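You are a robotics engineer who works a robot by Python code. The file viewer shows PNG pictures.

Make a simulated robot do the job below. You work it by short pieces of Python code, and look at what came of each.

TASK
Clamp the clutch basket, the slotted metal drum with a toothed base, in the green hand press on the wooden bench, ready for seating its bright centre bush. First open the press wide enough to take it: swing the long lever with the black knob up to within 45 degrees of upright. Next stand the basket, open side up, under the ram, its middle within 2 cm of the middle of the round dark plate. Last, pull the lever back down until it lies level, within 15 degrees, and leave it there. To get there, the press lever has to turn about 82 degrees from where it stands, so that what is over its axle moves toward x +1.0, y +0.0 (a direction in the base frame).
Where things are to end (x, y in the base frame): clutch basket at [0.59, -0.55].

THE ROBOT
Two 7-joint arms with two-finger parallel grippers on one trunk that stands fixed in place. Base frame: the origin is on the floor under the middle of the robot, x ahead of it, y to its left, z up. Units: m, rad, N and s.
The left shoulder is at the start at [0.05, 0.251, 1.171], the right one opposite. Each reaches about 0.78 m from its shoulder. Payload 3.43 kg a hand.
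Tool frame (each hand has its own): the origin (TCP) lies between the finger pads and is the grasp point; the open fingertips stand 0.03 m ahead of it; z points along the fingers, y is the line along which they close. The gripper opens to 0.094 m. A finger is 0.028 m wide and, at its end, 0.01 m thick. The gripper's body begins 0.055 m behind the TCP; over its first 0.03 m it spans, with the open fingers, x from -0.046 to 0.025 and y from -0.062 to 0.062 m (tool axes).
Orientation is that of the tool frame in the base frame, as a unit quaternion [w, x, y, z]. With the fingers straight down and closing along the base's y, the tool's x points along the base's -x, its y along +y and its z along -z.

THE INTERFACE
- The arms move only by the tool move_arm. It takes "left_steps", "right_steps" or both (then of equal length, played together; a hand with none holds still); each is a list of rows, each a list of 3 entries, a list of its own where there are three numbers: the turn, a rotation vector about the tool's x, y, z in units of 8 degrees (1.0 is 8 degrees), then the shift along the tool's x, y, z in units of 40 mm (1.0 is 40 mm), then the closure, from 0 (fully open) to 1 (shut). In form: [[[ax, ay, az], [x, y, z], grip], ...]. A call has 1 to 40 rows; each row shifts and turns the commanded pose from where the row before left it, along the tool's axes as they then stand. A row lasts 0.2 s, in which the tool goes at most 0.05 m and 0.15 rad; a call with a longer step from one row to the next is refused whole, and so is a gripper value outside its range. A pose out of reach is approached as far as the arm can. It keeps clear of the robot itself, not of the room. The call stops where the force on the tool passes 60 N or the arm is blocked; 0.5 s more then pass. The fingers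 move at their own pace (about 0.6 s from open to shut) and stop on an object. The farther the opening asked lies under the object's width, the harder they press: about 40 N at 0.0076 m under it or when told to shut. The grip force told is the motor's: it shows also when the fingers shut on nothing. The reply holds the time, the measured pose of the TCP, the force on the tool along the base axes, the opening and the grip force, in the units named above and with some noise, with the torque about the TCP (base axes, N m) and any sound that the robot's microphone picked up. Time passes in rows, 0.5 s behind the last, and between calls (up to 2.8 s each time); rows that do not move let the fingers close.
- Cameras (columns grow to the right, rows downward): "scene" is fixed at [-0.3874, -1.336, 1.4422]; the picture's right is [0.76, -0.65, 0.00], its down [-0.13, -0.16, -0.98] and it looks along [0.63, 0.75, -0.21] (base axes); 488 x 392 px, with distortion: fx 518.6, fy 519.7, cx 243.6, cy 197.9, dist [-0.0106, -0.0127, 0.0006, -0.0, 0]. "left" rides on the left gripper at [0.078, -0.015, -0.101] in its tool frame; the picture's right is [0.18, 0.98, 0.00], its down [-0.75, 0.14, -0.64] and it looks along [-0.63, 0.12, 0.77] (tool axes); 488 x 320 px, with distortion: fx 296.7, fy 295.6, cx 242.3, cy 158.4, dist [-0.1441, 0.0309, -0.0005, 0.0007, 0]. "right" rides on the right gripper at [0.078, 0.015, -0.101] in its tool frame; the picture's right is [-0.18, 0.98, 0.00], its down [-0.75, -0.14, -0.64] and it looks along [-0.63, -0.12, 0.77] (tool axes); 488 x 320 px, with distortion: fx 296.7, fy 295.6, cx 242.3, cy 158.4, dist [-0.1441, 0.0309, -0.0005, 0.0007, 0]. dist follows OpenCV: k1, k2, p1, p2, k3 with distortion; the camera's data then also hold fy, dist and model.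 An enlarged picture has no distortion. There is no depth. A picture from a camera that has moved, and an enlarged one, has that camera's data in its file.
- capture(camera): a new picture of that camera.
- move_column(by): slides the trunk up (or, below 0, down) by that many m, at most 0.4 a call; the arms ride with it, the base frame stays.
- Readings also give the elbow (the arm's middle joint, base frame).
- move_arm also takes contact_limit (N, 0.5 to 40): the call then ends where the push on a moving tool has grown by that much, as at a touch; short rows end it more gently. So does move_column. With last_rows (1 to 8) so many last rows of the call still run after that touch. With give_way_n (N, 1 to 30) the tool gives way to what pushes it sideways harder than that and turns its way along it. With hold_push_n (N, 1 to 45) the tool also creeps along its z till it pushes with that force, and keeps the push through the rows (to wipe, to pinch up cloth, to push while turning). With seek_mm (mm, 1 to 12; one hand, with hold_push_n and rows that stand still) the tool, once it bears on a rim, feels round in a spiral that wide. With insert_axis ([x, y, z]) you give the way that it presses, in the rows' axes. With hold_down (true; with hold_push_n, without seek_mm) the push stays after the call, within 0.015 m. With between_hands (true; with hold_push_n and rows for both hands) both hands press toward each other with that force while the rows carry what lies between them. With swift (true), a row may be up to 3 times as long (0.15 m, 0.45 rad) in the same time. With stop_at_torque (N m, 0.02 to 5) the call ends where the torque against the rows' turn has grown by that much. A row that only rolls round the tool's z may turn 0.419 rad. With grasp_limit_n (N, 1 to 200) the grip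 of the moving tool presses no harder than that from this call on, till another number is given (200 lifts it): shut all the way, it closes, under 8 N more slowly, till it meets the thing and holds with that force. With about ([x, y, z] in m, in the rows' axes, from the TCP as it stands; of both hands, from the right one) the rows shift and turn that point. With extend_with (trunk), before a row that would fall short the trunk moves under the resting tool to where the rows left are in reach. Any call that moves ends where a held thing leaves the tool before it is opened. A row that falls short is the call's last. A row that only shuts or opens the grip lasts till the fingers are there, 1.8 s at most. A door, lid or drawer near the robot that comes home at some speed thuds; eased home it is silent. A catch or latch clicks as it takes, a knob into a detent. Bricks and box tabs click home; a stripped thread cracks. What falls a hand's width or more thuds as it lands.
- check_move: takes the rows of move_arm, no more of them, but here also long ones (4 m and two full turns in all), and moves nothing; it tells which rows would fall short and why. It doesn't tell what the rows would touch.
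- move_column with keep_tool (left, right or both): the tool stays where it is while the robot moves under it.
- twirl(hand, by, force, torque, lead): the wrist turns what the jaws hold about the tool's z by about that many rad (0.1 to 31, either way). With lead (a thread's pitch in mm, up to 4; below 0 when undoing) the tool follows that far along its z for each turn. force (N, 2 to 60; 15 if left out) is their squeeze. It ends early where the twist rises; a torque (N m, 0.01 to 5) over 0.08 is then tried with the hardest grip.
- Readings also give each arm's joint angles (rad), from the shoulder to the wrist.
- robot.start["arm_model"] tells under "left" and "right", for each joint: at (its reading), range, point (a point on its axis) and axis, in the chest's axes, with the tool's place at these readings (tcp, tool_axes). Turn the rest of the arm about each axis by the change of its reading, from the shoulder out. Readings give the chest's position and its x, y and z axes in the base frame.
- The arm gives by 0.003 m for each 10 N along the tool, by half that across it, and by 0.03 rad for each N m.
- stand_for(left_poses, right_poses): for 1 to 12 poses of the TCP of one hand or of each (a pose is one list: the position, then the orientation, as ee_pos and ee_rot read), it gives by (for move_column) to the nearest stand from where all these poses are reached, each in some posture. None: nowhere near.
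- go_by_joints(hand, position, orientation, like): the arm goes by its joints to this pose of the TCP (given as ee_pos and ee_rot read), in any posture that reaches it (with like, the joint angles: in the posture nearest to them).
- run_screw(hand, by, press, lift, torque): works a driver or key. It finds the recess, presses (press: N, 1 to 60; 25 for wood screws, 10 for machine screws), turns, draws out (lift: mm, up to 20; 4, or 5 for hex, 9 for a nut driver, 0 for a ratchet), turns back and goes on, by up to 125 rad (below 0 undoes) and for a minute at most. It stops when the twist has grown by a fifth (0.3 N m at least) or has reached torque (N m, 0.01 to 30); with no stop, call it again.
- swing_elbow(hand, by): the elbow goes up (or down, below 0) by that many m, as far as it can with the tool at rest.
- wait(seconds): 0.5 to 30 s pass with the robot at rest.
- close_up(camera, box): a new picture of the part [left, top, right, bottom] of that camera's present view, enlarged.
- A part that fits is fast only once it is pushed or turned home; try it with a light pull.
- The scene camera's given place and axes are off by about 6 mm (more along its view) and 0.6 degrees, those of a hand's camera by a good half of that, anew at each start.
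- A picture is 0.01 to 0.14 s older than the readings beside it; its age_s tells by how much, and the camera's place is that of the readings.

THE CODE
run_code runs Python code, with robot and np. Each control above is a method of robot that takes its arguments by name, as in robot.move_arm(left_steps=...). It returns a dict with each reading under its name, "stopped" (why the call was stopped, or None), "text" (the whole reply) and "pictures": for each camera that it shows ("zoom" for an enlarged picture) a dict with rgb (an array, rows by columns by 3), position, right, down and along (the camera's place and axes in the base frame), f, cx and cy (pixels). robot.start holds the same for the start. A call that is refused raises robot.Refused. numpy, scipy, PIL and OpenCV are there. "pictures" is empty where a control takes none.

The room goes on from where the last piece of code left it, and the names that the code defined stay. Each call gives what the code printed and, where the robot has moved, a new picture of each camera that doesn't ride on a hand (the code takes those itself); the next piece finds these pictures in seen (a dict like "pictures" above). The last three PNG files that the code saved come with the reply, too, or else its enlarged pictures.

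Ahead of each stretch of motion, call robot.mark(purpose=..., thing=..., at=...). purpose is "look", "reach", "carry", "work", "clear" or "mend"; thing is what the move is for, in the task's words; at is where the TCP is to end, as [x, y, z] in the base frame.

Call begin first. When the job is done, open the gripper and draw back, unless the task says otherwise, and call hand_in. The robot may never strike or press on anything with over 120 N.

Request:
begin()

```text
The code runs in /workdir/runs/start0.
time_s: 0.0
left_ee_pos: [0.3755, 0.2519, 1.2927]
left_ee_rot: [0.0, -0.001, 1.0, -0.001]
left_ft_force: [0.2, -0.3, -0.6]
left_moment: [-0.03, 0.02, 0.03]
left_opening: 0.0936
left_grasp_force: 0.0
left_joint angles: [2.457, 0.74, -1.752, 1.524, 2.231, -2.011, 0.876]
left_elbow: [0.1992, 0.4402, 1.3498]
right_ee_pos: [0.3771, -0.2509, 1.2708]
right_ee_rot: [0.0, 0.0, 1.0, -0.001]
right_ft_force: [-0.2, -1.7, 0.0]
right_moment: [-0.01, -0.02, -0.02]
right_opening: 0.0943
right_grasp_force: 0.1
right_joint angles: [2.346, 0.787, -1.642, 1.607, -0.972, 2.011, -2.204]
right_elbow: [0.2124, -0.4486, 1.3263]
trunk travel left (down, up): [-0.387, 0.045]
chest position: [-0.0013, -0.0001, 1.1717]
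chest axes: [[1.0, 0.0, 0.0], [0.0, 1.0, 0.0], [0.0, 0.0, 1.0]]
at 0 s; pictures: scene
```

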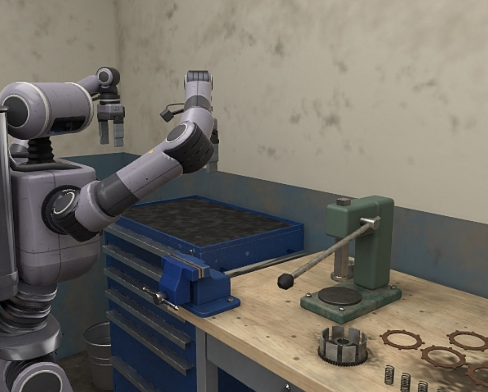

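```python
from PIL import Image
import json
print(robot.start.keys())
print({k:v for k,v in robot.start.items() if k not in('pictures','text')})
def save(p,name,scale=1):
    im=Image.fromarray(p['rgb'])
    if scale!=1: im=im.resize((int(im.width*scale),int(im.height*scale)),Image.LANCZOS)
    im.save(name)
def meta(p): return {k:v for k,v in p.items() if k!='rgb'}
s0=robot.start['pictures']['scene'];print(meta(s0))
z=robot.close_up(camera='scene',box=[260,180,420,330]); z0=z['pictures']['zoom']; print(meta(z0),z0['rgb'].shape); save(z0,'z0.png')
z=robot.close_up(camera='scene',box=[300,305,400,385]); z1=z['pictures']['zoom']; print(meta(z1)); save(z1,'z1.png')
r=robot.capture(camera='right'); r0=r['pictures']['right']; print(meta(r0)); save(r0,'r0.png',2)
```

```text
dict_keys(['stopped', 'text', 'time_s', 'left_ee_pos', 'left_ee_rot', 'left_ft_force', 'left_moment', 'left_opening', 'left_grasp_force', 'left_joint angles', 'left_elbow', 'right_ee_pos', 'right_ee_rot', 'right_ft_force', 'right_moment', 'right_opening', 'right_grasp_force', 'right_joint angles', 'right_elbow', 'trunk travel left (down, up)', 'chest position', 'chest axes', 'pictures', 'arm_model'])
{'stopped': None, 'time_s': 0.0, 'left_ee_pos': [0.3755, 0.2519, 1.2927], 'left_ee_rot': [0.0, -0.001, 1.0, -0.001], 'left_ft_force': [0.2, -0.3, -0.6], 'left_moment': [-0.03, 0.02, 0.03], 'left_opening': 0.0936, 'left_grasp_force': 0.0, 'left_joint angles': [2.457, 0.74, -1.752, 1.524, 2.231, -2.011, 0.876], 'left_elbow': [0.1992, 0.4402, 1.3498], 'right_ee_pos': [0.3771, -0.2509, 1.2708], 'right_ee_rot': [0.0, 0.0, 1.0, -0.001], 'right_ft_force': [-0.2, -1.7, 0.0], 'right_moment': [-0.01, -0.02, -0.02], 'right_opening': 0.0943, 'right_grasp_force': 0.1, 'right_joint angles': [2.346, 0.787, -1.642, 1.607, -0.972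, 2.011, -2.204], 'right_elbow': [0.2124, -0.4486, 1.3263], 'trunk travel left (down, up)': [-0.387, 0.045], 'chest position': [-0.0013, -0.0001, 1.1717], 'chest axes': [[1.0, 0.0, 0.0], [0.0, 1.0, 0.0], [0.0, 0.0, 1.0]], 'arm_model': {'left': {'at': [2.45795, 0.73985, -1.75231, 1.5242, 2.22966, -2.0101, 0.87563], 'range': [[-1.15192, 2.96706], [-0.40143, 2.56563], [-2.56563, 2.56563], [0.03491, 2.51327], [-2.86234, 2.86234], [-2.00713, 2.00713], [-3.00197, 3.00197]], 'point': [[0.05, 0.1867, 0.0], [0.05, 0.2511, 0.0], [0.0917, 0.3113, 0.0511], [0.2, 0.4373, 0.1784], [0.2623, 0.3874, 0.2287], [0.3759, 0.2515, 0.3122], [0.3759, 0.2514, 0.2572]], 'axis': [[0.0, -1.0, 0.0], [-0.7752, 0.0, 0.6317], [-0.4665, -0.6742, -0.5725], [0.6856, 0.1333, -0.7157], [-0.58, 0.6942, -0.4263], [-0.7676, -0.6409, 0.0007], [-0.0001, 0.0013, 1.0]], 'slides': [False, False, False, False, False, False, False], 'tcp': [0.3759, 0.2512, 0.1222], 'tool_axes': [[-1.0, -0.0006, -0.0001], [-0.0006, 1.0, -0.0013], [0.0001, -0.0013, -1.0]]}, 'right': {'at': [2.34607, 0.78627, -1.64201, 1.60675, -0.97197, 2.00992, -2.20383], 'range': [[-1.15192, 2.96706], [-0.40143, 2.56563], [-2.56563, 2.56563], [0.03491, 2.51327], [-2.86234, 2.86234], [-2.00713, 2.00713], [-3.00197, 3.00197]], 'point': [[0.05, -0.1867, 0.0], [0.05, -0.2511, 0.0], [0.095, -0.3143, 0.0441], [0.2112, -0.4477, 0.156], [0.2711, -0.3941, 0.2054], [0.376, -0.2512, 0.2887], [0.376, -0.2512, 0.2337]], 'axis': [[0.0, -1.0, 0.0], [0.6999, 0.0, -0.7142], [0.5045, -0.7078, 0.4945], [-0.6622, 0.0503, 0.7476], [0.5356, 0.7296, 0.4253], [-0.8062, 0.5917, 0.0001], [0.0, 0.0002, -1.0]], 'slides': [False, False, False, False, False, False, False], 'tcp': [0.376, -0.2512, 0.0987], 'tool_axes': [[-1.0, 0.0001, 0.0], [0.0001, 1.0, 0.0002], [0.0, 0.0002, -1.0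]]}}}
{'position': array([-0.3874, -1.336 ,  1.4422]), 'right': array([ 0.7619, -0.6477,  0.    ]), 'down': array([-0.1349, -0.1587, -0.9781]), 'along': array([ 0.6335,  0.7452, -0.2083]), 'f': 518.6, 'cx': 243.6, 'cy': 197.9, 'fy': 519.7, 'dist': array([-0.0106, -0.0127,  0.0006, -0.    ,  0.    ]), 'model': 'radial', 'age_s': 0.064}
{'position': array([-0.3874, -1.336 ,  1.4422]), 'right': array([ 0.7619, -0.6477,  0.    ]), 'down': array([-0.1349, -0.1587, -0.9781]), 'along': array([ 0.6335,  0.7452, -0.2083]), 'f': 1354.4, 'cx': -8.3, 'cy': 46.8, 'age_s': 0.064} (392, 488, 3)
{'position': array([-0.3874, -1.336 ,  1.4422]), 'right': array([ 0.7619, -0.6477,  0.    ]), 'down': array([-0.1349, -0.1587, -0.9781]), 'along': array([ 0.6335,  0.7452, -0.2083]), 'f': 2521.5, 'cx': -274.4, 'cy': -519.1, 'age_s': 0.064}
{'position': array([ 0.2989, -0.2351,  1.3703]), 'right': array([ 1.829e-01,  9.832e-01, -1.000e-04]), 'down': array([ 0.7541, -0.1401,  0.6417]), 'along': array([ 0.6308, -0.1174, -0.767 ]), 'f': 296.7, 'cx': 242.3, 'cy': 158.4, 'fy': 295.6, 'dist': array([-0.1441,  0.0309, -0.0005,  0.0007,  0.    ]), 'model': 'radial', 'age_s': 0.019}
at 0 s; pictures: z0.png, z1.png, r0.png
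```

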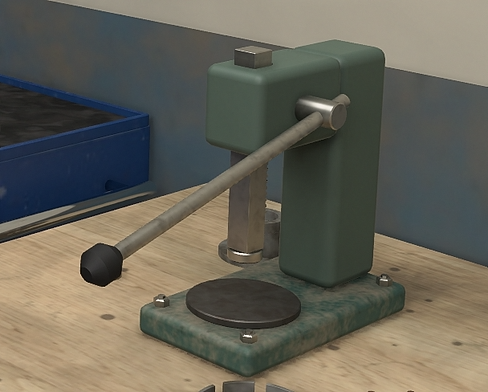

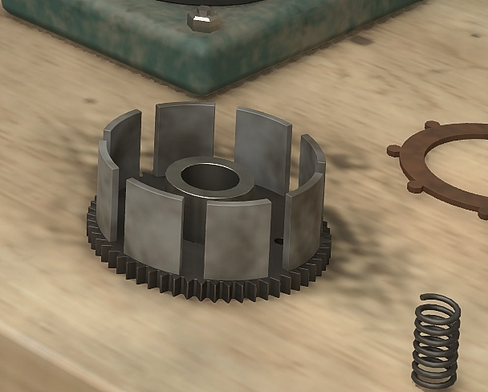

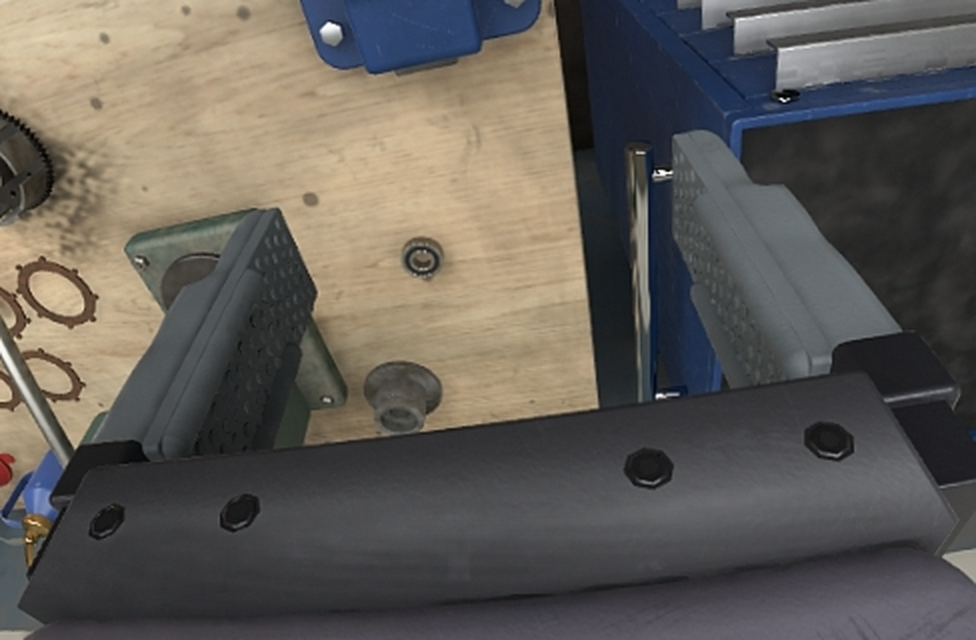

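```python
z=robot.close_up(camera='right',box=[0,40,200,240]); rz0=z['pictures']['zoom']; print(meta(rz0),rz0['rgb'].shape); save(rz0,'rz0.png',2)
l=robot.capture(camera='left'); l0=l['pictures']['left']; print(meta(l0)); save(l0,'l0.png',2)
s=robot.capture(camera='scene'); s0=s['pictures']['scene']; save(s0,'s0.png',2.5)
```

```text
{'position': array([ 0.2989, -0.2351,  1.3703]), 'right': array([ 1.829e-01,  9.832e-01, -1.000e-04]), 'down': array([ 0.7541, -0.1401,  0.6417]), 'along': array([ 0.6308, -0.1174, -0.767 ]), 'f': 419.8, 'cx': 409.3, 'cy': 190.6, 'age_s': 0.019} (321, 488, 3)
{'position': array([0.2976, 0.2371, 1.3944]), 'right': array([-1.836e-01,  9.830e-01, -9.000e-04]), 'down': array([0.7536, 0.1413, 0.6419]), 'along': array([ 0.6312,  0.1172, -0.7668]), 'f': 296.7, 'cx': 242.3, 'cy': 158.4, 'fy': 295.6, 'dist': array([-0.1441,  0.0309, -0.0005,  0.0007,  0.    ]), 'model': 'radial', 'age_s': 0.037}
at 0 s; pictures: rz0.png, l0.png, s0.png
```

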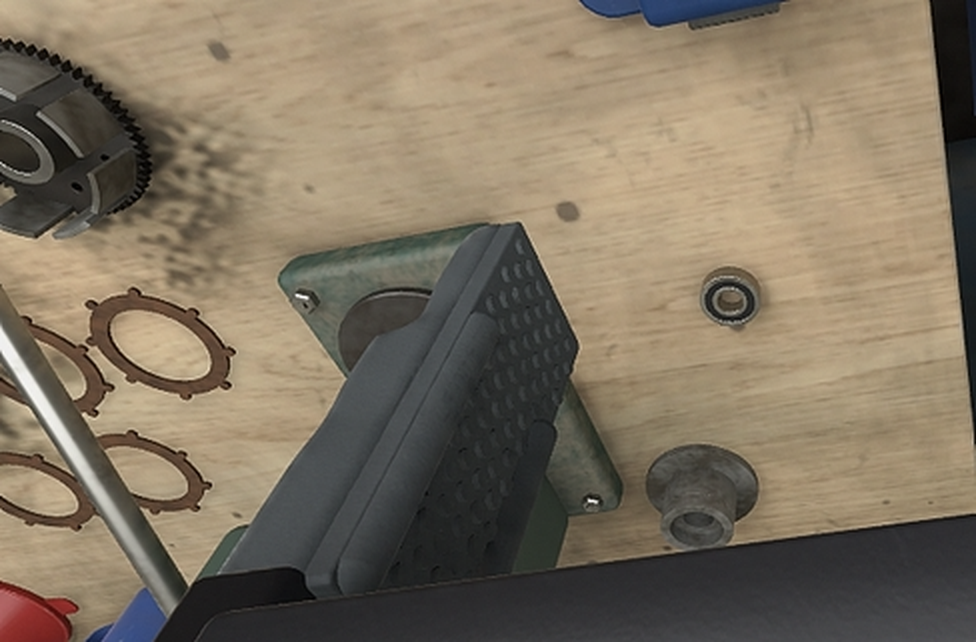

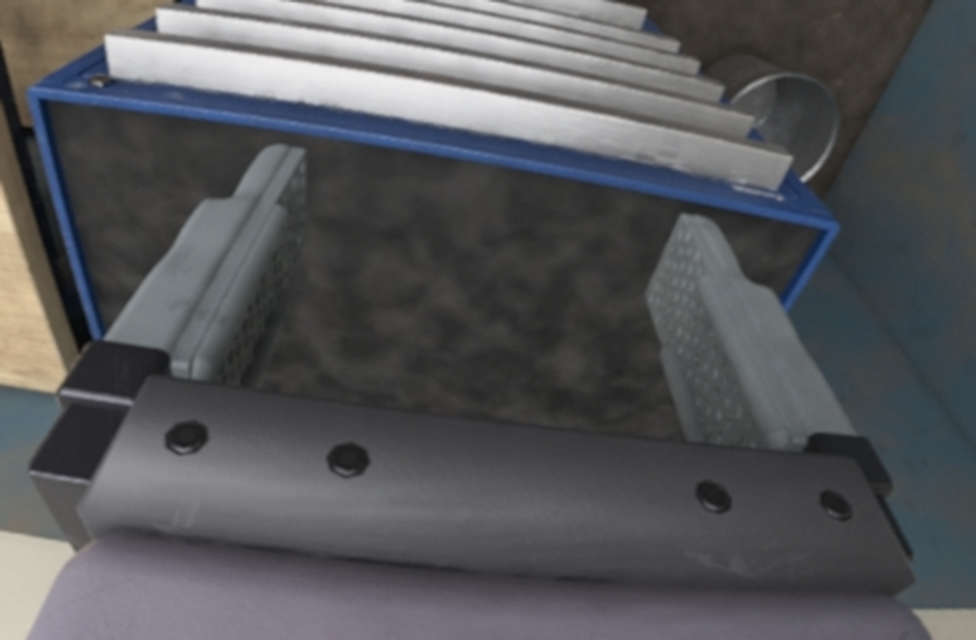

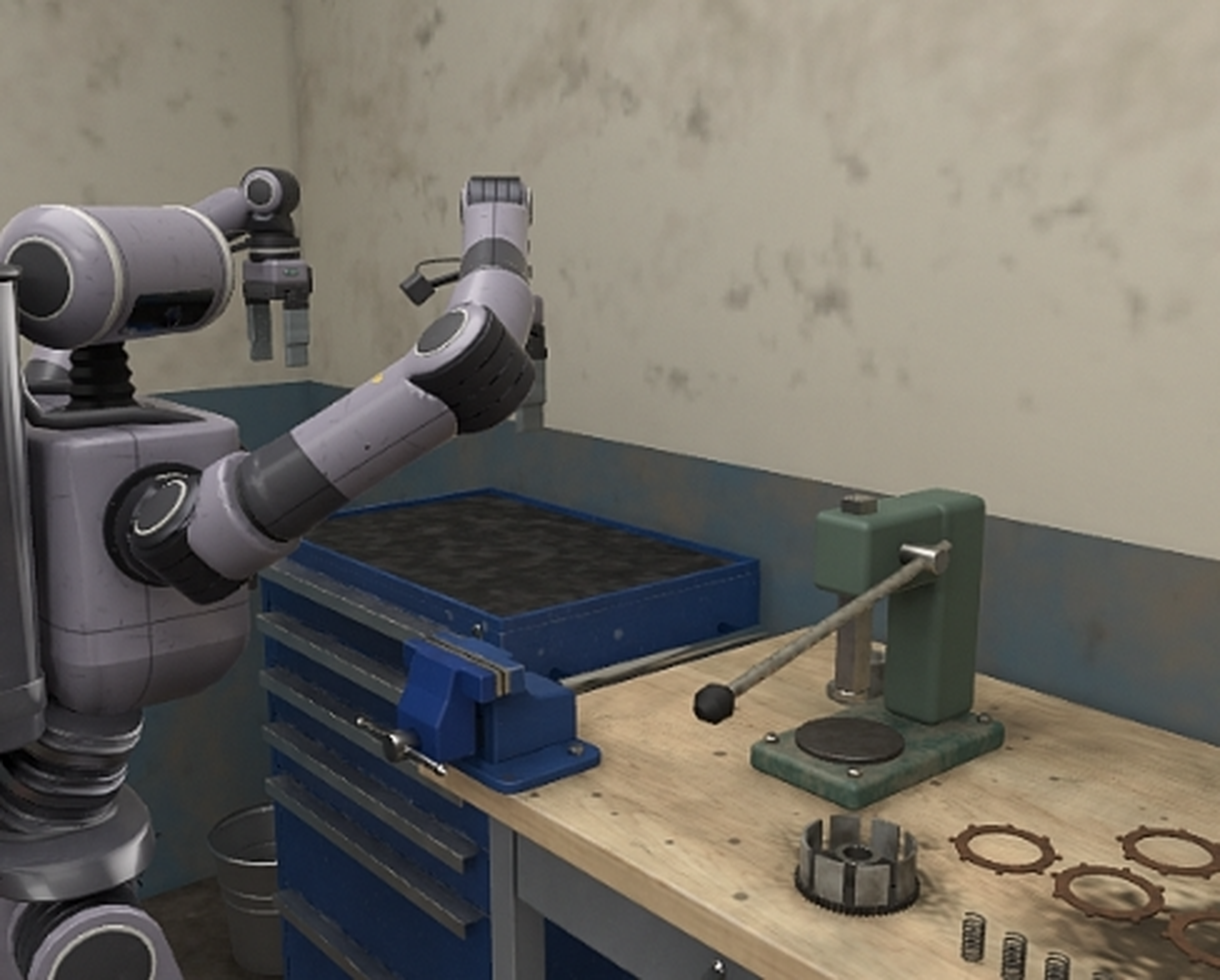

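```python
import cv2
def ray(p,u,v):
    fx=p['f']; fy=p.get('fy',fx)
    if 'dist' in p:
        K=np.array([[fx,0,p['cx']],[0,fy,p['cy']],[0,0,1]])
        x,y=cv2.undistortPoints(np.array([[[u,v]]],float),K,np.array(p['dist'],float))[0,0]
    else:
        x=(u-p['cx'])/fx;y=(v-p['cy'])/fy
    d=np.array(p['along'])+x*np.array(p['right'])+y*np.array(p['down'])
    return np.array(p['position']),d/np.linalg.norm(d)
def tri(*obs):
    A=np.zeros((3,3));b=np.zeros(3);rs=[ray(*o) for o in obs]
    for o,d in rs:
        M=np.eye(3)-np.outer(d,d);A+=M;b+=M@o
    X=np.linalg.solve(A,b)
    return X,[float(np.linalg.norm(np.cross(X-o,d))) for o,d in rs]
def onplane(p,u,v,val,ax=2):
    o,d=ray(p,u,v); return o+d*(val-o[ax])/d[ax]
def proj(p,X):
    X=np.atleast_2d(X)-np.array(p['position'])
    x=X@p['right']/(X@p['along']);y=X@p['down']/(X@p['along'])
    if 'dist' in p:
        k1,k2,p1,p2,k3=p['dist'];r2=x*x+y*y;f=1+k1*r2+k2*r2**2+k3*r2**3
        x,y=x*f+2*p1*x*y+p2*(r2+2*x*x),y*f+p1*(r2+2*y*y)+2*p2*x*y
    return np.c_[p['cx']+p['f']*x,p['cy']+p.get('fy',p['f'])*y]
np.set_printoptions(precision=4,suppress=True)
print('bolt',tri((z0,249,335),(rz0,305/2,299/2)))
print('bush',tri((z1,210,177),(rz0,15/2,148/2)))
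print('ring',tri((s0,1005/2.5,848/2.5),(rz0,160/2,342/2)))
print('vise bolt',tri((s0,576/2.5,748/2.5),(r0,331/2,33/2)))
z=robot.close_up(camera='scene',box=[320,190,400,250]); z2=z['pictures']['zoom']; save(z2,'z2.png',2)
z=robot.close_up(camera='scene',box=[295,255,405,330]); z3=z['pictures']['zoom']; save(z3,'z3.png',2)
z=robot.close_up(camera='scene',box=[260,245,340,305]); z4=z['pictures']['zoom']; save(z4,'z4.png',2)
```

```text
bolt (array([ 0.5361, -0.6107,  0.9287]), [0.00037072779275368556, 0.00037072779275350716])
bush (array([ 0.4142, -0.7136,  0.9263]), [0.00042318290390420797, 0.00042318290390419376])
ring (array([ 0.5664, -0.7576,  0.8976]), [0.0007515832038203217, 0.0007515832038201852])
vise bolt (array([ 0.3869, -0.3684,  0.9138]), [0.0033260292892731756, 0.003326029289273324])
at 0 s; pictures: z2.png, z3.png, z4.png
```

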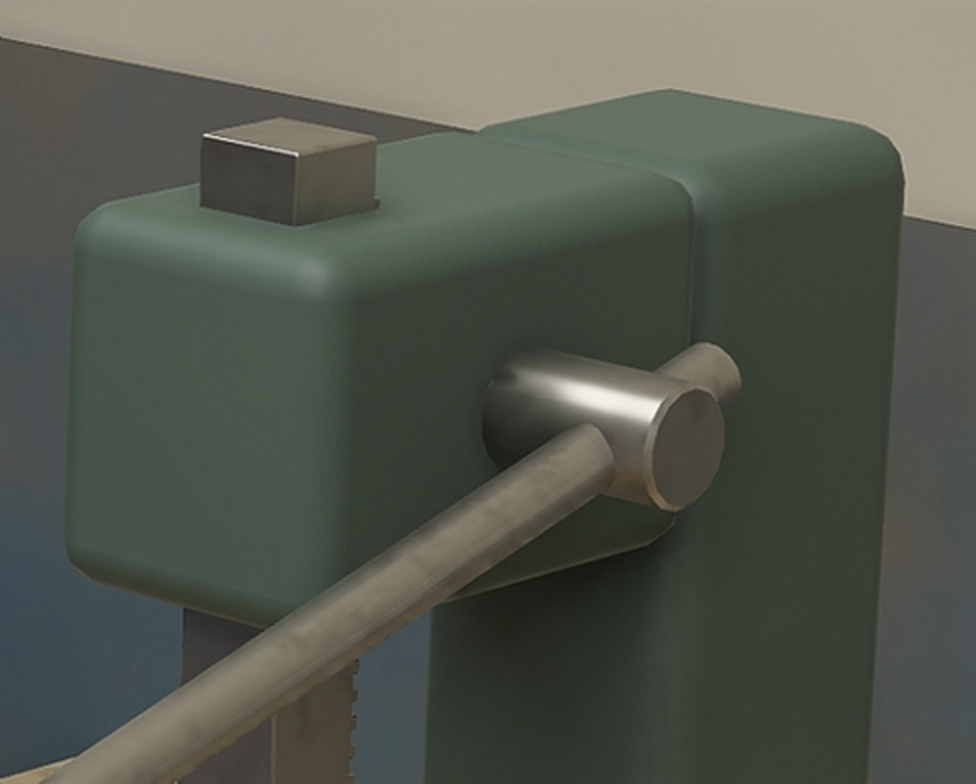

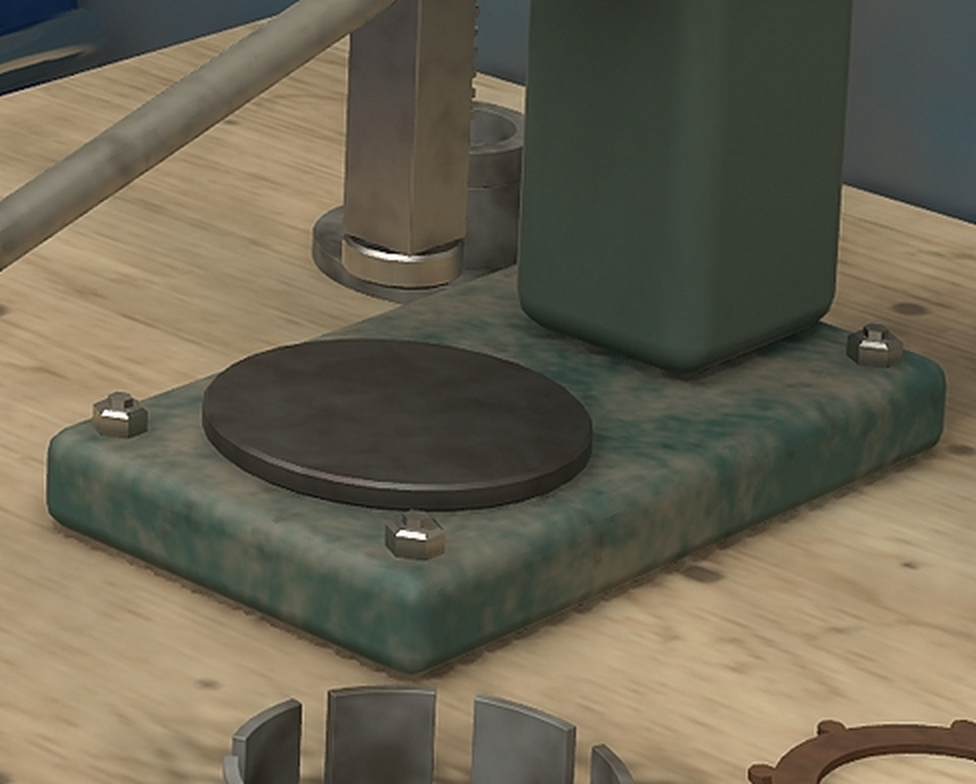

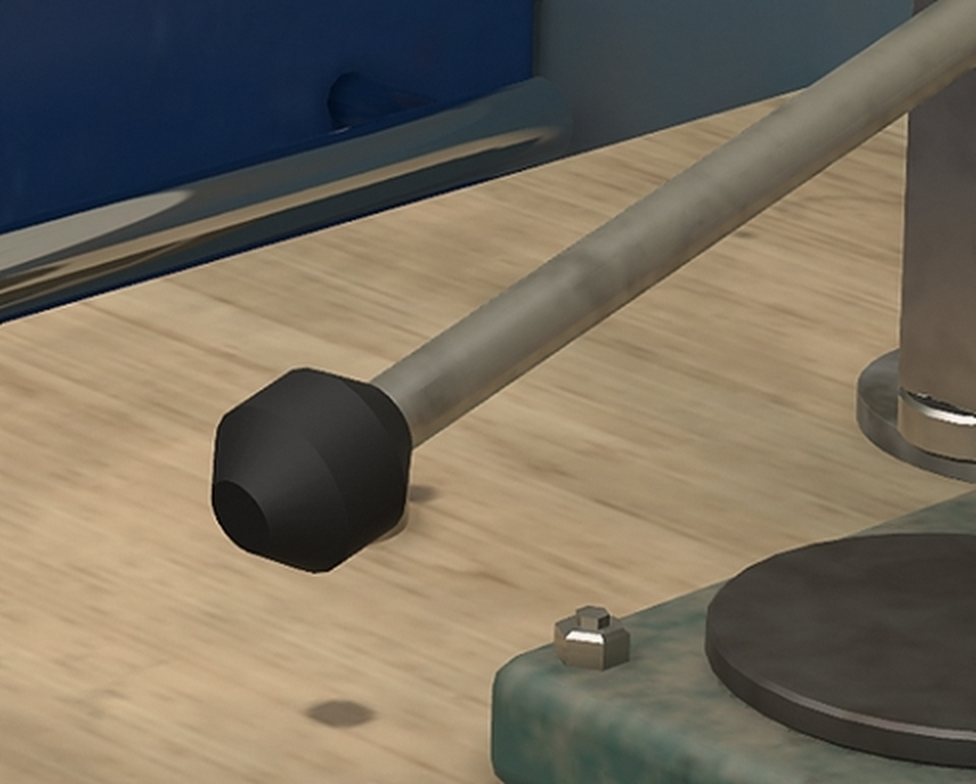

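```python
zb=0.9287
bs=[onplane(z3,u/2,v/2,zb) for u,v in [(120,413),(415,533),(875,344)]]
print(bs)
print('far bolt',onplane(rz0,592/2,503/2,zb))
for a,b in [(bs[1],bs[0]),(bs[1],bs[2])]:
    d=b-a;print(np.linalg.norm(d),np.degrees(np.arctan2(d[1],d[0])))
for zp in (0.928,0.932,0.936):
    P=np.array([onplane(z3,u/2,v/2,zp) for u,v in [(203,400),(593,427),(370,339),(425,487),(260,457),(540,473),(260,352),(520,363)]])
    A=np.c_[2*P[:,:2],np.ones(len(P))];s=np.linalg.lstsq(A,(P[:,:2]**2).sum(1),rcond=None)[0]
    print(zp,s[:2],np.sqrt(s[2]+s[0]**2+s[1]**2))
# lever line: plane from right cam
o,d1=ray(rz0,0/2,325/2);_,d2=ray(rz0,175/2,600/2)
n=np.cross(d1,d2);n/=np.linalg.norm(n)
def onpl(p,u,v,o,n):
    a,d=ray(p,u,v);return a+d*((o-a)@n)/(d@n)
K=onpl(z4,312/2,470/2,o,n);Ax=onpl(z2,650/2,425/2,o,n);M=onpl(z4,900/2,80/2,o,n)
print(K,M,Ax,np.linalg.norm(K-Ax))
```

```text
[array([ 0.5366, -0.5032,  0.9287]), array([ 0.5359, -0.6107,  0.9287]), array([ 0.7464, -0.6127,  0.9287])]
far bolt [ 0.7516 -0.4992  0.9287]
0.1075398257385626 89.62456067046173
0.21057289514441974 -0.5532015223255664
0.928 [ 0.5999 -0.552 ] 0.05492889402828147
0.932 [ 0.5922 -0.5581] 0.054501598080963096
0.936 [ 0.5845 -0.5642] 0.054074302133638695
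[ 0.3353 -0.62    1.0499] [ 0.4854 -0.6207  1.0882] [ 0.6288 -0.6208  1.1253] 0.30302162642074554
at 0 s; pictures: none, as the robot has not moved
```

```python
z=robot.close_up(camera='scene',box=[70,60,150,155]); z5=z['pictures']['zoom']; save(z5,'z5.png',2)
z=robot.close_up(camera='scene',box=[145,65,245,180]); z6=z['pictures']['zoom']; save(z6,'z6.png',2)
z=robot.close_up(camera='scene',box=[305,315,381,376]); z7=z['pictures']['zoom']; save(z7,'z7.png',2)
yc=-0.557
print('ram tip',onplane(z3,403/2,268/2,yc,1))
print('ram top',onplane(z2,289/2,135/2,yc,1))
zt=onplane(z2,289/2,135/2,yc,1)[2]
print('ram corners',[onplane(z2,u/2,v/2,zt) for u,v in [(202,135),(298,153),(376,135),(280,118)]])
for yy in (-0.587,-0.59,-0.593):
  print(yy,'axle root',onplane(z2,520/2,408/2,yy,1),'head bottom',onplane(z2,440/2,600/2,yy,1),'front',onplane(z2,345/2,450/2,yy,1),'top',onplane(z2,500/2,225/2,yy,1))
for xx in (0.555,0.56,0.565):
  print(xx,onplane(z2,68/2,550/2,xx,0),onplane(z2,200/2,608/2,xx,0),onplane(z2,315/2,450/2,xx,0))
print('axle end',onplane(z2,688/2,448/2,0.6288,0))
print('bench edge',onplane(s0,520/2.5,805/2.5,0.895),onplane(s0,800/2.5,972/2.5,0.895))
print('vise jaw',[onplane(s0,505/2.5,672/2.5,y,1) for y in (-0.34,-0.36,-0.38)])
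```

```text
ram tip [ 0.5938 -0.557   0.9741]
ram top [ 0.5934 -0.557   1.1781]
ram corners [array([ 0.5802, -0.5458,  1.1781]), array([ 0.5815, -0.5689,  1.1781]), array([ 0.6066, -0.5682,  1.1781]), array([ 0.605 , -0.5454,  1.1781])]
-0.587 axle root [ 0.6325 -0.587   1.1214] head bottom [ 0.6093 -0.587   1.0857] front [ 0.5769 -0.587   1.1223] top [ 0.623  -0.587   1.1606]
-0.59 axle root [ 0.6285 -0.59    1.1227] head bottom [ 0.6054 -0.59    1.0871] front [ 0.5731 -0.59    1.1236] top [ 0.619  -0.59    1.1617]
-0.593 axle root [ 0.6244 -0.593   1.124 ] head bottom [ 0.6014 -0.593   1.0885] front [ 0.5692 -0.593   1.1249] top [ 0.6149 -0.593   1.1628]
0.555 [ 0.555  -0.5364  1.0951] [ 0.555  -0.5704  1.0906] [ 0.555  -0.5969  1.1281]
0.56 [ 0.56   -0.5321  1.0932] [ 0.56   -0.5664  1.0888] [ 0.56   -0.593   1.1265]
0.565 [ 0.565  -0.5279  1.0914] [ 0.565  -0.5623  1.0869] [ 0.565  -0.5891  1.1248]
axle end [ 0.6288 -0.6299  1.1225]
bench edge [ 0.2923 -0.4051  0.895 ] [ 0.2834 -0.7664  0.895 ]
vise jaw [array([ 0.3241, -0.34  ,  1.0033]), array([ 0.3098, -0.36  ,  1.0121]), array([ 0.2955, -0.38  ,  1.0209])]
at 0 s; pictures: z5.png, z6.png, z7.png
```

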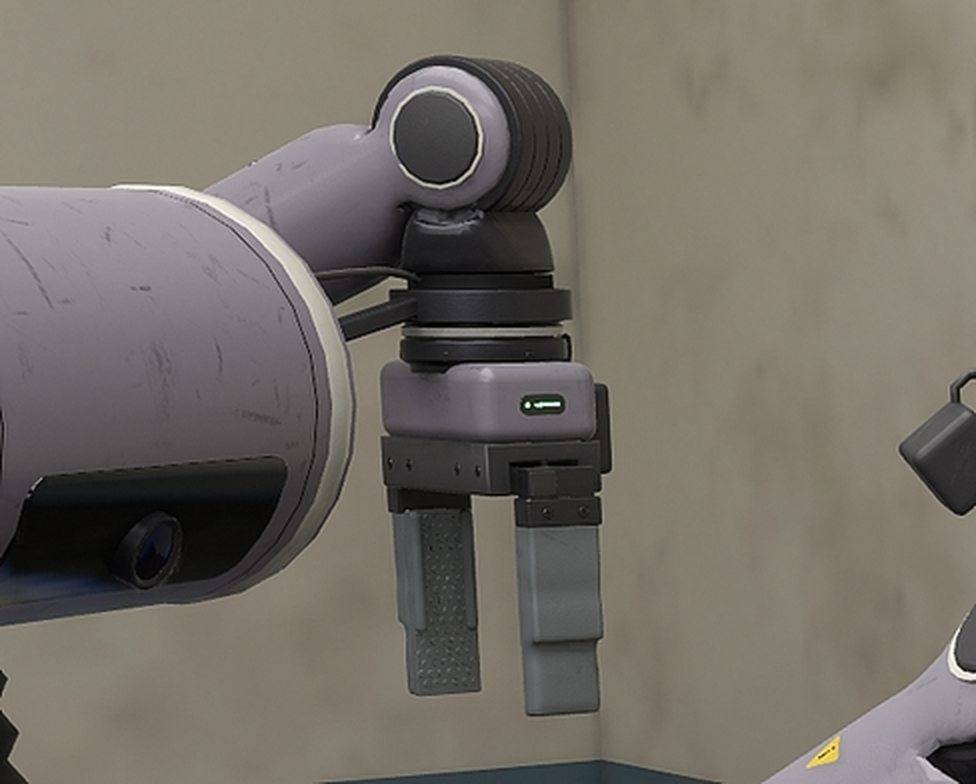

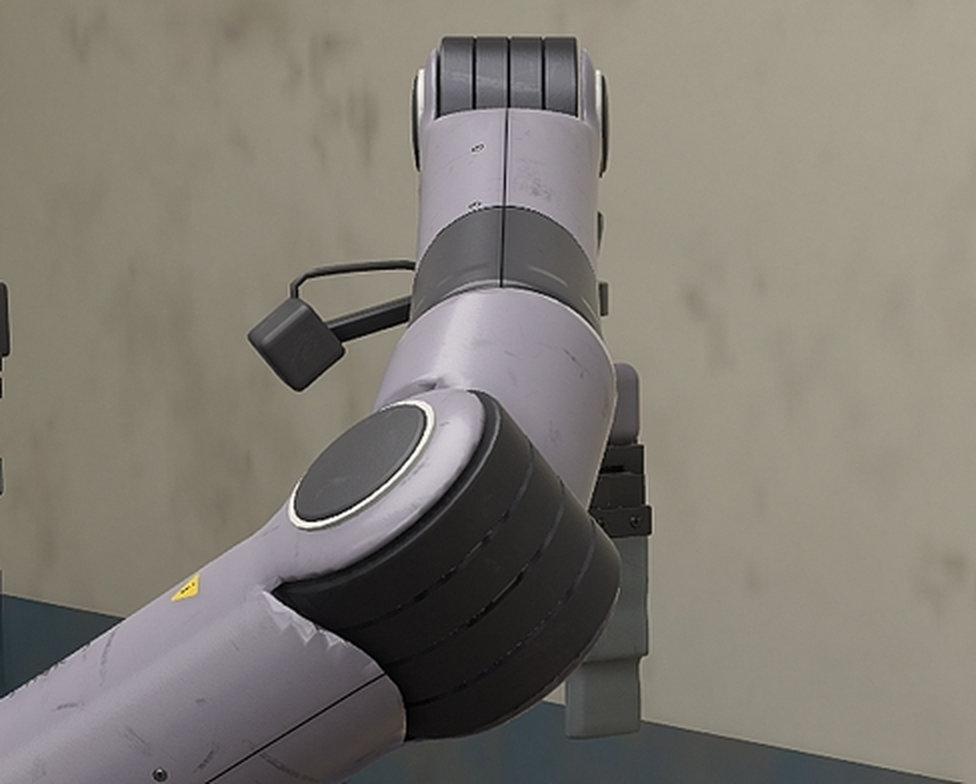

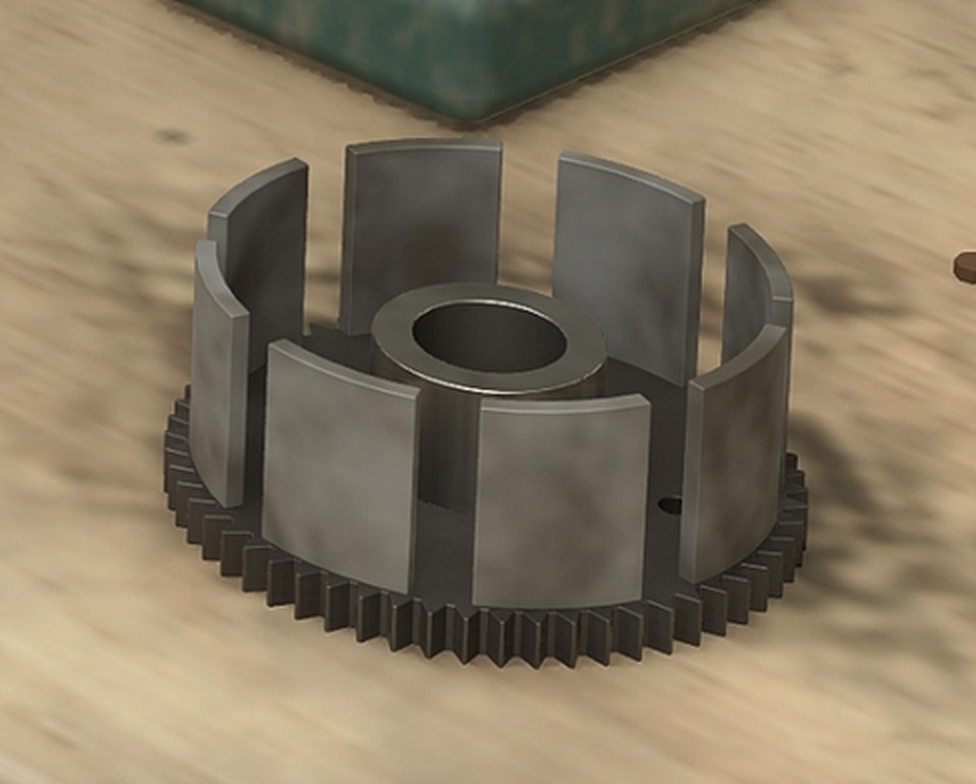

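```python
from scipy.spatial.transform import Rotation as Rot, Slerp
from scipy.optimize import least_squares
tabs=[(352,148),(501,144),(564,154),(699,199),(738,226),(783,298),(777,327),(696,380),(645,398),(481,400),(417,391),(275,343),(240,315),(206,241),(217,213),(301,161)]
for zt in (0.936,0.939,0.942):
    P=np.array([onplane(z7,u/2,v/2,zt) for u,v in tabs])
    A=np.c_[2*P[:,:2],np.ones(len(P))];s=np.linalg.lstsq(A,(P[:,:2]**2).sum(1),rcond=None)[0]
    ang=np.degrees(np.arctan2(P[:,1]-s[1],P[:,0]-s[0]))
    print(zt,s[:2],np.sqrt(s[2]+s[0]**2+s[1]**2),np.round(ang))
print(onplane(z7,490/2,338/2,0.9263))
def q2R(q): return Rot.from_quat([q[1],q[2],q[3],q[0]])
def R2q(R):
    x,y,z,w=R.as_quat();return [w,x,y,z]
Rdown=Rot.from_matrix(np.diag([-1,1,-1]))
def ori(tilt,yaw=0): return Rot.from_euler('z',yaw,degrees=True)*Rot.from_euler('y',-tilt,degrees=True)*Rdown
def rows_from(p0,R0,poses):
    rows=[];p=np.array(p0,float);R=R0
    for p1,R1,g in poses:
        rv=(R.inv()*R1).as_rotvec();d=R.inv().apply(np.array(p1)-p)
        assert np.linalg.norm(d)<0.05 and np.linalg.norm(rv)<0.15,(d,rv)
        rows.append([(rv/np.radians(8)).tolist(),(d/0.04).tolist(),float(g)])
        p=np.array(p1,float);R=R1
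    return rows
def ease(n):
    t=np.arange(1,n+1)/n; return 0.5-0.5*np.cos(np.pi*t)
def bez(P,t):
    P=[np.array(x,float) for x in P]
    while len(P)>1: P=[a*(1-t)+b*t for a,b in zip(P[:-1],P[1:])]
    return P[0]
def path(P,R0,R1,g0,g1,n):
    sl=Slerp([0,1],Rot.concatenate([R0,R1]))
    return [(bez(P,t),sl(min(t,1)),g0+(g1-g0)*t) for t in ease(n)]
st=robot.start
p0=np.array(st['right_ee_pos']);R0=q2R(st['right_ee_rot'])
print(ori(60).apply([0,0,1]),ori(60).apply([1,0,0]))
pA=np.array([0.28,-0.60,1.16])
ps=path([p0,[0.31,-0.45,1.26],pA],R0,ori(15),0,0,14)
AX=np.array([0.6288,-0.6205,1.124]);L=0.303
def knob(a): return AX+L*np.array([-np.cos(np.radians(a)),0,np.sin(np.radians(a))])
ps+=path([pA,[0.28,-0.62,1.10],knob(-14.2)],ori(15),ori(55),0,0,10)
ps+=[(knob(-14.2+82*t),ori(55+20*t),0) for t in np.arange(1,13)/12]
c=robot.check_move(right_steps=rows_from(p0,R0,ps));print(c)
```

```text
0.936 [ 0.4174 -0.7106] 0.04601205320136234 [  69.   37.   24.   -8.  -22.  -53.  -66.  -97. -110. -143. -156.  173.
  160.  128.  115.   82.]
0.939 [ 0.4126 -0.7143] 0.045739362249954826 [  69.   37.   24.   -8.  -22.  -53.  -66.  -97. -110. -143. -156.  173.
  160.  128.  115.   82.]
0.942 [ 0.4078 -0.718 ] 0.04546667129854253 [  69.   37.   24.   -8.  -22.  -53.  -66.  -97. -110. -143. -156.  173.
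  160.  128.  115.   82.]
[ 0.4134 -0.7141  0.9263]
[ 0.866  0.    -0.5  ] [-0.5    0.    -0.866]
{'stopped': None, 'text': 'right hand would fall short: row 7, 8, 9, 10, 11, 12, 13, 36 (row 7: joint 1, 6 at its end (1 is at the shoulder); short by 0.012 m and 0.0 rad; another posture of the arm reaches the last pose; with extend_with the robot looks for a place from which the rows are in reach)', 'right hand would fall short': 'row 7, 8, 9, 10, 11, 12, 13, 36 (row 7: joint 1, 6 at its end (1 is at the shoulder); short by 0.012 m and 0.0 rad; another posture of the arm reaches the last pose; with extend_with the robot looks for a place from which the rows are in reach)', 'pictures': {}}
at 0 s; pictures: scene
```

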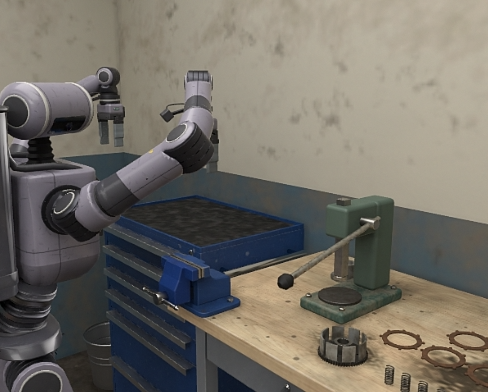

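```python
am=robot.start['arm_model']['right']
AT=np.array(am['at']);RG=np.array(am['range']);PT=np.array(am['point']);AXS=np.array(am['axis']);AXS/=np.linalg.norm(AXS,axis=1)[:,None]
chest=np.array(st['chest position'])
def fk(q):
    R=np.eye(3);t=np.zeros(3);pts=[]
    for i in range(7):
        pts.append(R@PT[i]+t+chest)
        Ri=Rot.from_rotvec(AXS[i]*(q[i]-AT[i])).as_matrix()
        t=t+R@(PT[i]-Ri@PT[i]);R=R@Ri
    return R@np.array(am['tcp'])+t+chest,Rot.from_matrix(R@np.array(am['tool_axes']).T),np.array(pts)
def ik(p,R,q0,w=0.01):
    def f(q):
        a,b,_=fk(q);return np.r_[(a-p)*5,(b*R.inv()).as_rotvec(),w*(q-q0)]
    r=least_squares(f,np.clip(q0,RG[:,0]+1e-4,RG[:,1]-1e-4),bounds=(RG[:,0],RG[:,1]));return r.x,np.linalg.norm(r.fun[:6])
for tA,yA,pA in [(15,-20,[0.29,-0.60,1.15]),(20,-30,[0.30,-0.59,1.15]),(25,-20,[0.29,-0.60,1.13]),(30,0,[0.28,-0.60,1.13])]:
  for t0,t1 in [(60,80),(70,90)]:
    ps=path([p0,[0.36,-0.45,1.20],pA],R0,ori(tA,yA),0,0,14)
    ps+=path([pA,[0.28,-0.62,1.10],knob(-14.2)],ori(tA,yA),ori(t0),0,0,12)
    ps+=[(knob(-14.2+82*t),ori(t0+(t1-t0)*t),0) for t in np.arange(1,13)/12]
    c=robot.check_move(right_steps=rows_from(p0,R0,ps));print(tA,yA,t0,t1,c['text'])
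q=AT.copy()
for p,R,g in ps[1::2]:
    q,e=ik(p,R,q);print(p,np.round(q,2),round(e,3),fk(q)[2][3])
```

```text
15 -20 60 80 right hand would fall short: row 9, 10, 11, 12, 13, 22, 23, 24, 25, 34, 35, 36, 37, 38 (row 9: joint 1, 6 at its end (1 is at the shoulder); short by 0.02 m and 0.017 rad; another posture of the arm reaches the last pose; with extend_with the robot looks for a place from which the rows are in reach)
15 -20 70 90 right hand would fall short: row 9, 10, 11, 12, 13, 22, 23, 24, 25, 35, 36, 37, 38 (row 9: joint 1, 6 at its end (1 is at the shoulder); short by 0.02 m and 0.017 rad; another posture of the arm reaches the last pose; with extend_with the robot looks for a place from which the rows are in reach)
20 -30 60 80 right hand would fall short: row 9, 10, 11, 12, 13, 22, 23, 24, 25, 34, 35, 36, 37, 38 (row 9: joint 1, 6 at its end (1 is at the shoulder); short by 0.007 m and 0.017 rad; another posture of the arm reaches the last pose; with extend_with the robot looks for a place from which the rows are in reach)
20 -30 70 90 right hand would fall short: row 9, 10, 11, 12, 13, 21, 22, 23, 24, 25, 34, 35, 36, 37, 38 (row 9: joint 1, 6 at its end (1 is at the shoulder); short by 0.007 m and 0.017 rad; another posture of the arm reaches the last pose; with extend_with the robot looks for a place from which the rows are in reach)
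25 -20 60 80 right hand would fall short: row 18, 19, 20, 21, 22, 23, 24, 25, 31, 32, 33, 34, 35, 36, 37, 38 (row 18: joint 7 at its end (1 is at the shoulder); short by 0.003 m and 0.035 rad; another posture of the arm reaches the last pose; with extend_with the robot looks for a place from which the rows are in reach)
25 -20 70 90 right hand would fall short: row 18, 19, 20, 21, 22, 23, 24, 25, 31, 32, 33, 34, 35, 36, 37 (row 18: joint 7 at its end (1 is at the shoulder); short by 0.003 m and 0.035 rad; another posture of the arm reaches the last pose; with extend_with the robot looks for a place from which the rows are in reach)
30 0 60 80 right hand would fall short: row 10, 11, 12, 13, 17, 18, 19, 20, 21, 22, 25, 34, 35, 36, 37, 38 (row 10: joint 7 at its end (1 is at the shoulder); short by 0.012 m and 0.017 rad; another posture of the arm reaches the last pose; with extend_with the robot looks for a place from which the rows are in reach)
30 0 70 90 right hand would fall short: row 10, 11, 12, 13, 17, 18, 19, 20, 21, 22, 23, 24, 34, 35, 36, 37, 38 (row 10: joint 7 at its end (1 is at the shoulder); short by 0.012 m and 0.017 rad; another posture of the arm reaches the last pose; with extend_with the robot looks for a place from which the rows are in reach)
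[ 0.3753 -0.2705  1.2638] [ 2.34  0.85 -1.65  1.64 -1.01  2.01 -2.24] 0.0 [ 0.2012 -0.4612  1.3187]
[ 0.3684 -0.3241  1.2442] [ 2.35  1.04 -1.65  1.75 -1.12  1.99 -2.34] 0.0 [ 0.1699 -0.4974  1.2887]
[ 0.3543 -0.3983  1.2159] [ 2.35  1.3  -1.66  1.86 -1.27  1.98 -2.53] 0.0 [ 0.1191 -0.533   1.2395]
[ 0.3327 -0.476   1.1845] [ 2.36  1.58 -1.65  1.91 -1.44  1.94 -2.79] 0.0 [ 0.0615 -0.549   1.1824]
[ 0.3079 -0.5418  1.1564] [ 2.41  1.8  -1.67  1.9  -1.57  1.89 -3.  ] 0.041 [ 0.0184 -0.5457  1.135 ]
[ 0.2878 -0.585   1.1369] [ 2.    1.92 -1.37  1.93 -1.57  1.71 -3.  ] 0.18 [-0.0294 -0.5374  1.1406]
[ 0.28 -0.6   1.13] [ 1.87  1.97 -1.31  1.94 -1.57  1.62 -3.  ] 0.227 [-0.0471 -0.5326  1.1471]
[ 0.2802 -0.6026  1.1259] [ 1.82  2.01 -1.3   1.96 -1.57  1.53 -3.  ] 0.238 [-0.0592 -0.5284  1.1499]
[ 0.2834 -0.6088  1.1137] [ 1.63  2.12 -1.28  2.03 -1.57  1.22 -3.  ] 0.26 [-0.0913 -0.5146  1.1684]
[ 0.2938 -0.6151  1.0949] [ 1.25  2.26 -1.31  2.09 -1.57  0.61 -3.  ] 0.262 [-0.1162 -0.4926  1.2311]
[ 0.311  -0.619   1.0736] [ 0.39  2.35 -1.27  1.87 -2.23 -0.56 -2.17] 0.001 [-0.0207 -0.4757  1.3554]
[ 0.3279 -0.6203  1.0563] [ 0.56  2.22 -1.35  1.84 -2.14 -0.52 -2.36] 0.0 [-0.0349 -0.5001  1.3133]
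[ 0.3351 -0.6205  1.0497] [ 0.62  2.17 -1.39  1.83 -2.1  -0.52 -2.44] 0.0 [-0.037  -0.5079  1.2971]
[ 0.3258 -0.6205  1.1212] [ 0.57  2.33 -1.29  1.86 -2.13 -0.6  -2.28] 0.0 [-0.0506 -0.4795  1.336 ]
[ 0.3337 -0.6205  1.1928] [ 0.51  2.45 -1.17  1.83 -2.14 -0.65 -2.11] 0.0 [-0.0502 -0.4555  1.3653]
[ 0.3583 -0.6205  1.2606] [ 0.42  2.51 -1.02  1.74 -2.12 -0.67 -1.96] 0.0 [-0.0356 -0.4412  1.3856]
[ 0.3983 -0.6205  1.3206] [ 0.29  2.52 -0.85  1.6  -2.08 -0.67 -1.83] 0.0 [-0.0058 -0.4365  1.399 ]
[ 0.4513 -0.6205  1.3695] [ 0.11  2.51 -0.68  1.39 -2.04 -0.66 -1.73] 0.0 [ 0.0397 -0.4372  1.4047]
[ 0.5143 -0.6205  1.4045] [-0.15  2.5  -0.51  1.13 -1.98 -0.66 -1.64] 0.0 [ 0.1009 -0.4376  1.3987]
at 0 s; pictures: scene
```

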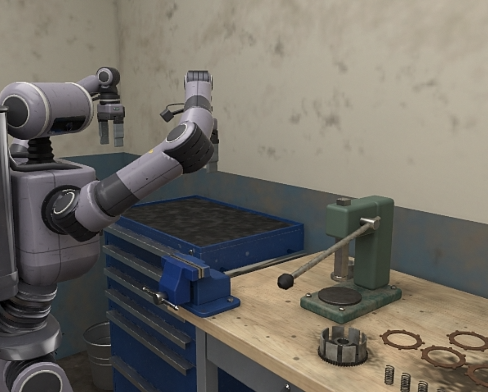

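```python
def ori2(tilt,yaw=0,roll=-180): return Rot.from_euler('z',yaw,degrees=True)*Rot.from_euler('y',-tilt,degrees=True)*Rot.from_euler('z',roll,degrees=True)*Rdown
def rows_long(p0,R0,poses):
    rows=[];p=np.array(p0,float);R=R0
    for p1,R1,g in poses:
        rv=(R.inv()*R1).as_rotvec();d=R.inv().apply(np.array(p1)-p)
        rows.append([(rv/np.radians(8)).tolist(),(d/0.04).tolist(),float(g)])
        p=np.array(p1,float);R=R1
    return rows
for t0,t1 in [(45,75),(55,80),(60,85),(70,85),(80,80)]:
    pA=knob(-14.2)-0.085*ori2(t0).apply([0,0,1])
    ps=[(bez([p0,[0.36,-0.50,1.20],pA],t),ori2(t0*t,0,-180*t),0) for t in np.arange(1,13)/12]
    ps+=[(knob(-14.2),ori2(t0),0)]
    ps+=[(knob(-14.2+82*t),ori2(t0+(t1-t0)*t),0) for t in np.arange(1,9)/8]
    ps+=[(knob(67.8)-0.06*ori2(t1).apply([0,0,1]),ori2(t1),0),(np.array([0.38,-0.68,1.2]),ori2(60),0),(np.array([0.39,-0.76,1.0]),ori2(47,8),0),(np.array([0.407,-0.761,0.95]),ori2(47,8),0),(np.array([0.407,-0.761,1.0]),ori2(47,8),0),(np.array([0.47,-0.62,1.0]),ori2(47,0),0),(np.array([0.58,-0.60,0.99]),ori2(47,0),0)]
    c=robot.check_move(right_steps=rows_long(p0,R0,ps));print(t0,t1,c['text'])
    if t0==60:
        q=AT.copy()
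        for p,R,g in ps:
            q,e=ik(p,R,q);print(p,np.round(q,2),round(e,3),fk(q)[2][3])
```

```text
45 75 every row is in reach
55 80 every row is in reach
60 85 every row is in reach
[ 0.3737 -0.2915  1.2587] [ 2.38  0.93 -1.68  1.7  -1.06  1.97 -2.02] 0.0 [ 0.1841 -0.4776  1.3109]
[ 0.3691 -0.3304  1.2462] [ 2.41  1.08 -1.7   1.79 -1.15  1.94 -1.84] 0.0 [ 0.1565 -0.5037  1.2883]
[ 0.3635 -0.3674  1.2331] [ 2.43  1.22 -1.71  1.87 -1.24  1.91 -1.67] 0.0 [ 0.1286 -0.5244  1.2609]
[ 0.3566 -0.4027  1.2195] [ 2.45  1.37 -1.72  1.94 -1.33  1.88 -1.5 ] 0.0 [ 0.1006 -0.5391  1.2299]
[ 0.3487 -0.4362  1.2054] [ 2.46  1.52 -1.71  1.99 -1.42  1.85 -1.35] 0.0 [ 0.0727 -0.5475  1.1968]
[ 0.3396 -0.4678  1.1907] [ 2.46  1.67 -1.7   2.02 -1.5   1.8  -1.21] 0.0 [ 0.0452 -0.5493  1.1631]
[ 0.3294 -0.4978  1.1756] [ 2.47  1.81 -1.69  2.04 -1.56  1.74 -1.07] 0.0 [ 0.0188 -0.545   1.1301]
[ 0.3181 -0.5259  1.1599] [ 2.48  1.95 -1.69  2.05 -1.6   1.68 -0.94] 0.0 [-0.005  -0.5353  1.0984]
[ 0.3056 -0.5522  1.1438] [ 2.5   2.08 -1.69  2.03 -1.63  1.61 -0.82] 0.0 [-0.0247 -0.5212  1.0684]
[ 0.292  -0.5768  1.1271] [ 2.53  2.2  -1.7   2.01 -1.64  1.55 -0.71] 0.0 [-0.0394 -0.5042  1.0406]
[ 0.2773 -0.5995  1.1099] [ 2.57  2.3  -1.69  1.96 -1.63  1.5  -0.6 ] 0.0 [-0.0488 -0.4858  1.0155]
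[ 0.2614 -0.6205  1.0922] [ 2.61  2.4  -1.68  1.9  -1.6   1.46 -0.49] 0.0 [-0.0534 -0.4677  0.9937]
[ 0.3351 -0.6205  1.0497] [ 2.7   2.35 -1.98  1.83 -1.72  1.24 -0.48] 0.0 [-0.0278 -0.4766  0.9919]
[ 0.3265 -0.6205  1.1031] [ 2.71  2.29 -1.88  1.85 -1.67  1.31 -0.42] 0.0 [-0.0213 -0.4881  1.0045]
[ 0.3276 -0.6205  1.1572] [ 2.74  2.19 -1.81  1.83 -1.64  1.35 -0.35] 0.0 [-0.0082 -0.5045  1.0248]
[ 0.3384 -0.6205  1.2103] [ 2.78  2.07 -1.79  1.78 -1.62  1.35 -0.29] 0.0 [ 0.0079 -0.5217  1.0529]
[ 0.3583 -0.6205  1.2606] [ 2.8   1.93 -1.81  1.7  -1.59  1.3  -0.24] 0.0 [ 0.0241 -0.5364  1.0878]
[ 0.387  -0.6205  1.3066] [ 2.81  1.79 -1.85  1.59 -1.56  1.21 -0.21] 0.0 [ 0.0393 -0.5461  1.1277]
[ 0.4233 -0.6205  1.3467] [ 2.78  1.63 -1.91  1.45 -1.49  1.07 -0.2 ] 0.0 [ 0.0554 -0.5494  1.1708]
[ 0.4662 -0.6205  1.3797] [ 2.69  1.46 -1.94  1.28 -1.38  0.92 -0.25] 0.0 [ 0.0769 -0.5452  1.2136]
[ 0.5143 -0.6205  1.4045] [ 2.55  1.29 -1.92  1.07 -1.22  0.78 -0.35] 0.0 [ 0.1096 -0.5325  1.2502]
[ 0.4545 -0.6205  1.4098] [ 2.69  1.44 -1.86  1.25 -1.39  0.94 -0.25] 0.0 [ 0.0786 -0.5441  1.2197]
[ 0.38 -0.68  1.2 ] [ 2.57  1.81 -1.82  1.38 -1.5   1.28 -0.44] 0.0 [ 0.0248 -0.5449  1.1254]
[ 0.39 -0.76  1.  ] [ 1.85  1.51 -2.14  0.66 -0.54  1.06 -1.3 ] 0.001 [ 0.0853 -0.5472  1.1711]
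[ 0.407 -0.761  0.95 ] [ 1.42  1.35 -2.06  0.43 -0.13  1.06 -1.48] 0.001 [ 0.1298 -0.5374  1.1498]
[ 0.407 -0.761  1.   ] [ 1.7   1.43 -2.05  0.54 -0.46  1.08 -1.33] 0.0 [ 0.1101 -0.5431  1.1702]
[ 0.47 -0.62  1.  ] [ 1.77  1.62 -1.89  1.44 -1.34  0.64 -0.3 ] 0.001 [ 0.0535 -0.5494  1.1662]
[ 0.58 -0.6   0.99] [ 1.62  1.23 -1.85  1.04 -1.17  0.58 -0.36] 0.0 [ 0.1672 -0.5249  1.1722]
70 85 every row is in reach
80 80 every row is in reach
at 0 s; pictures: scene
```

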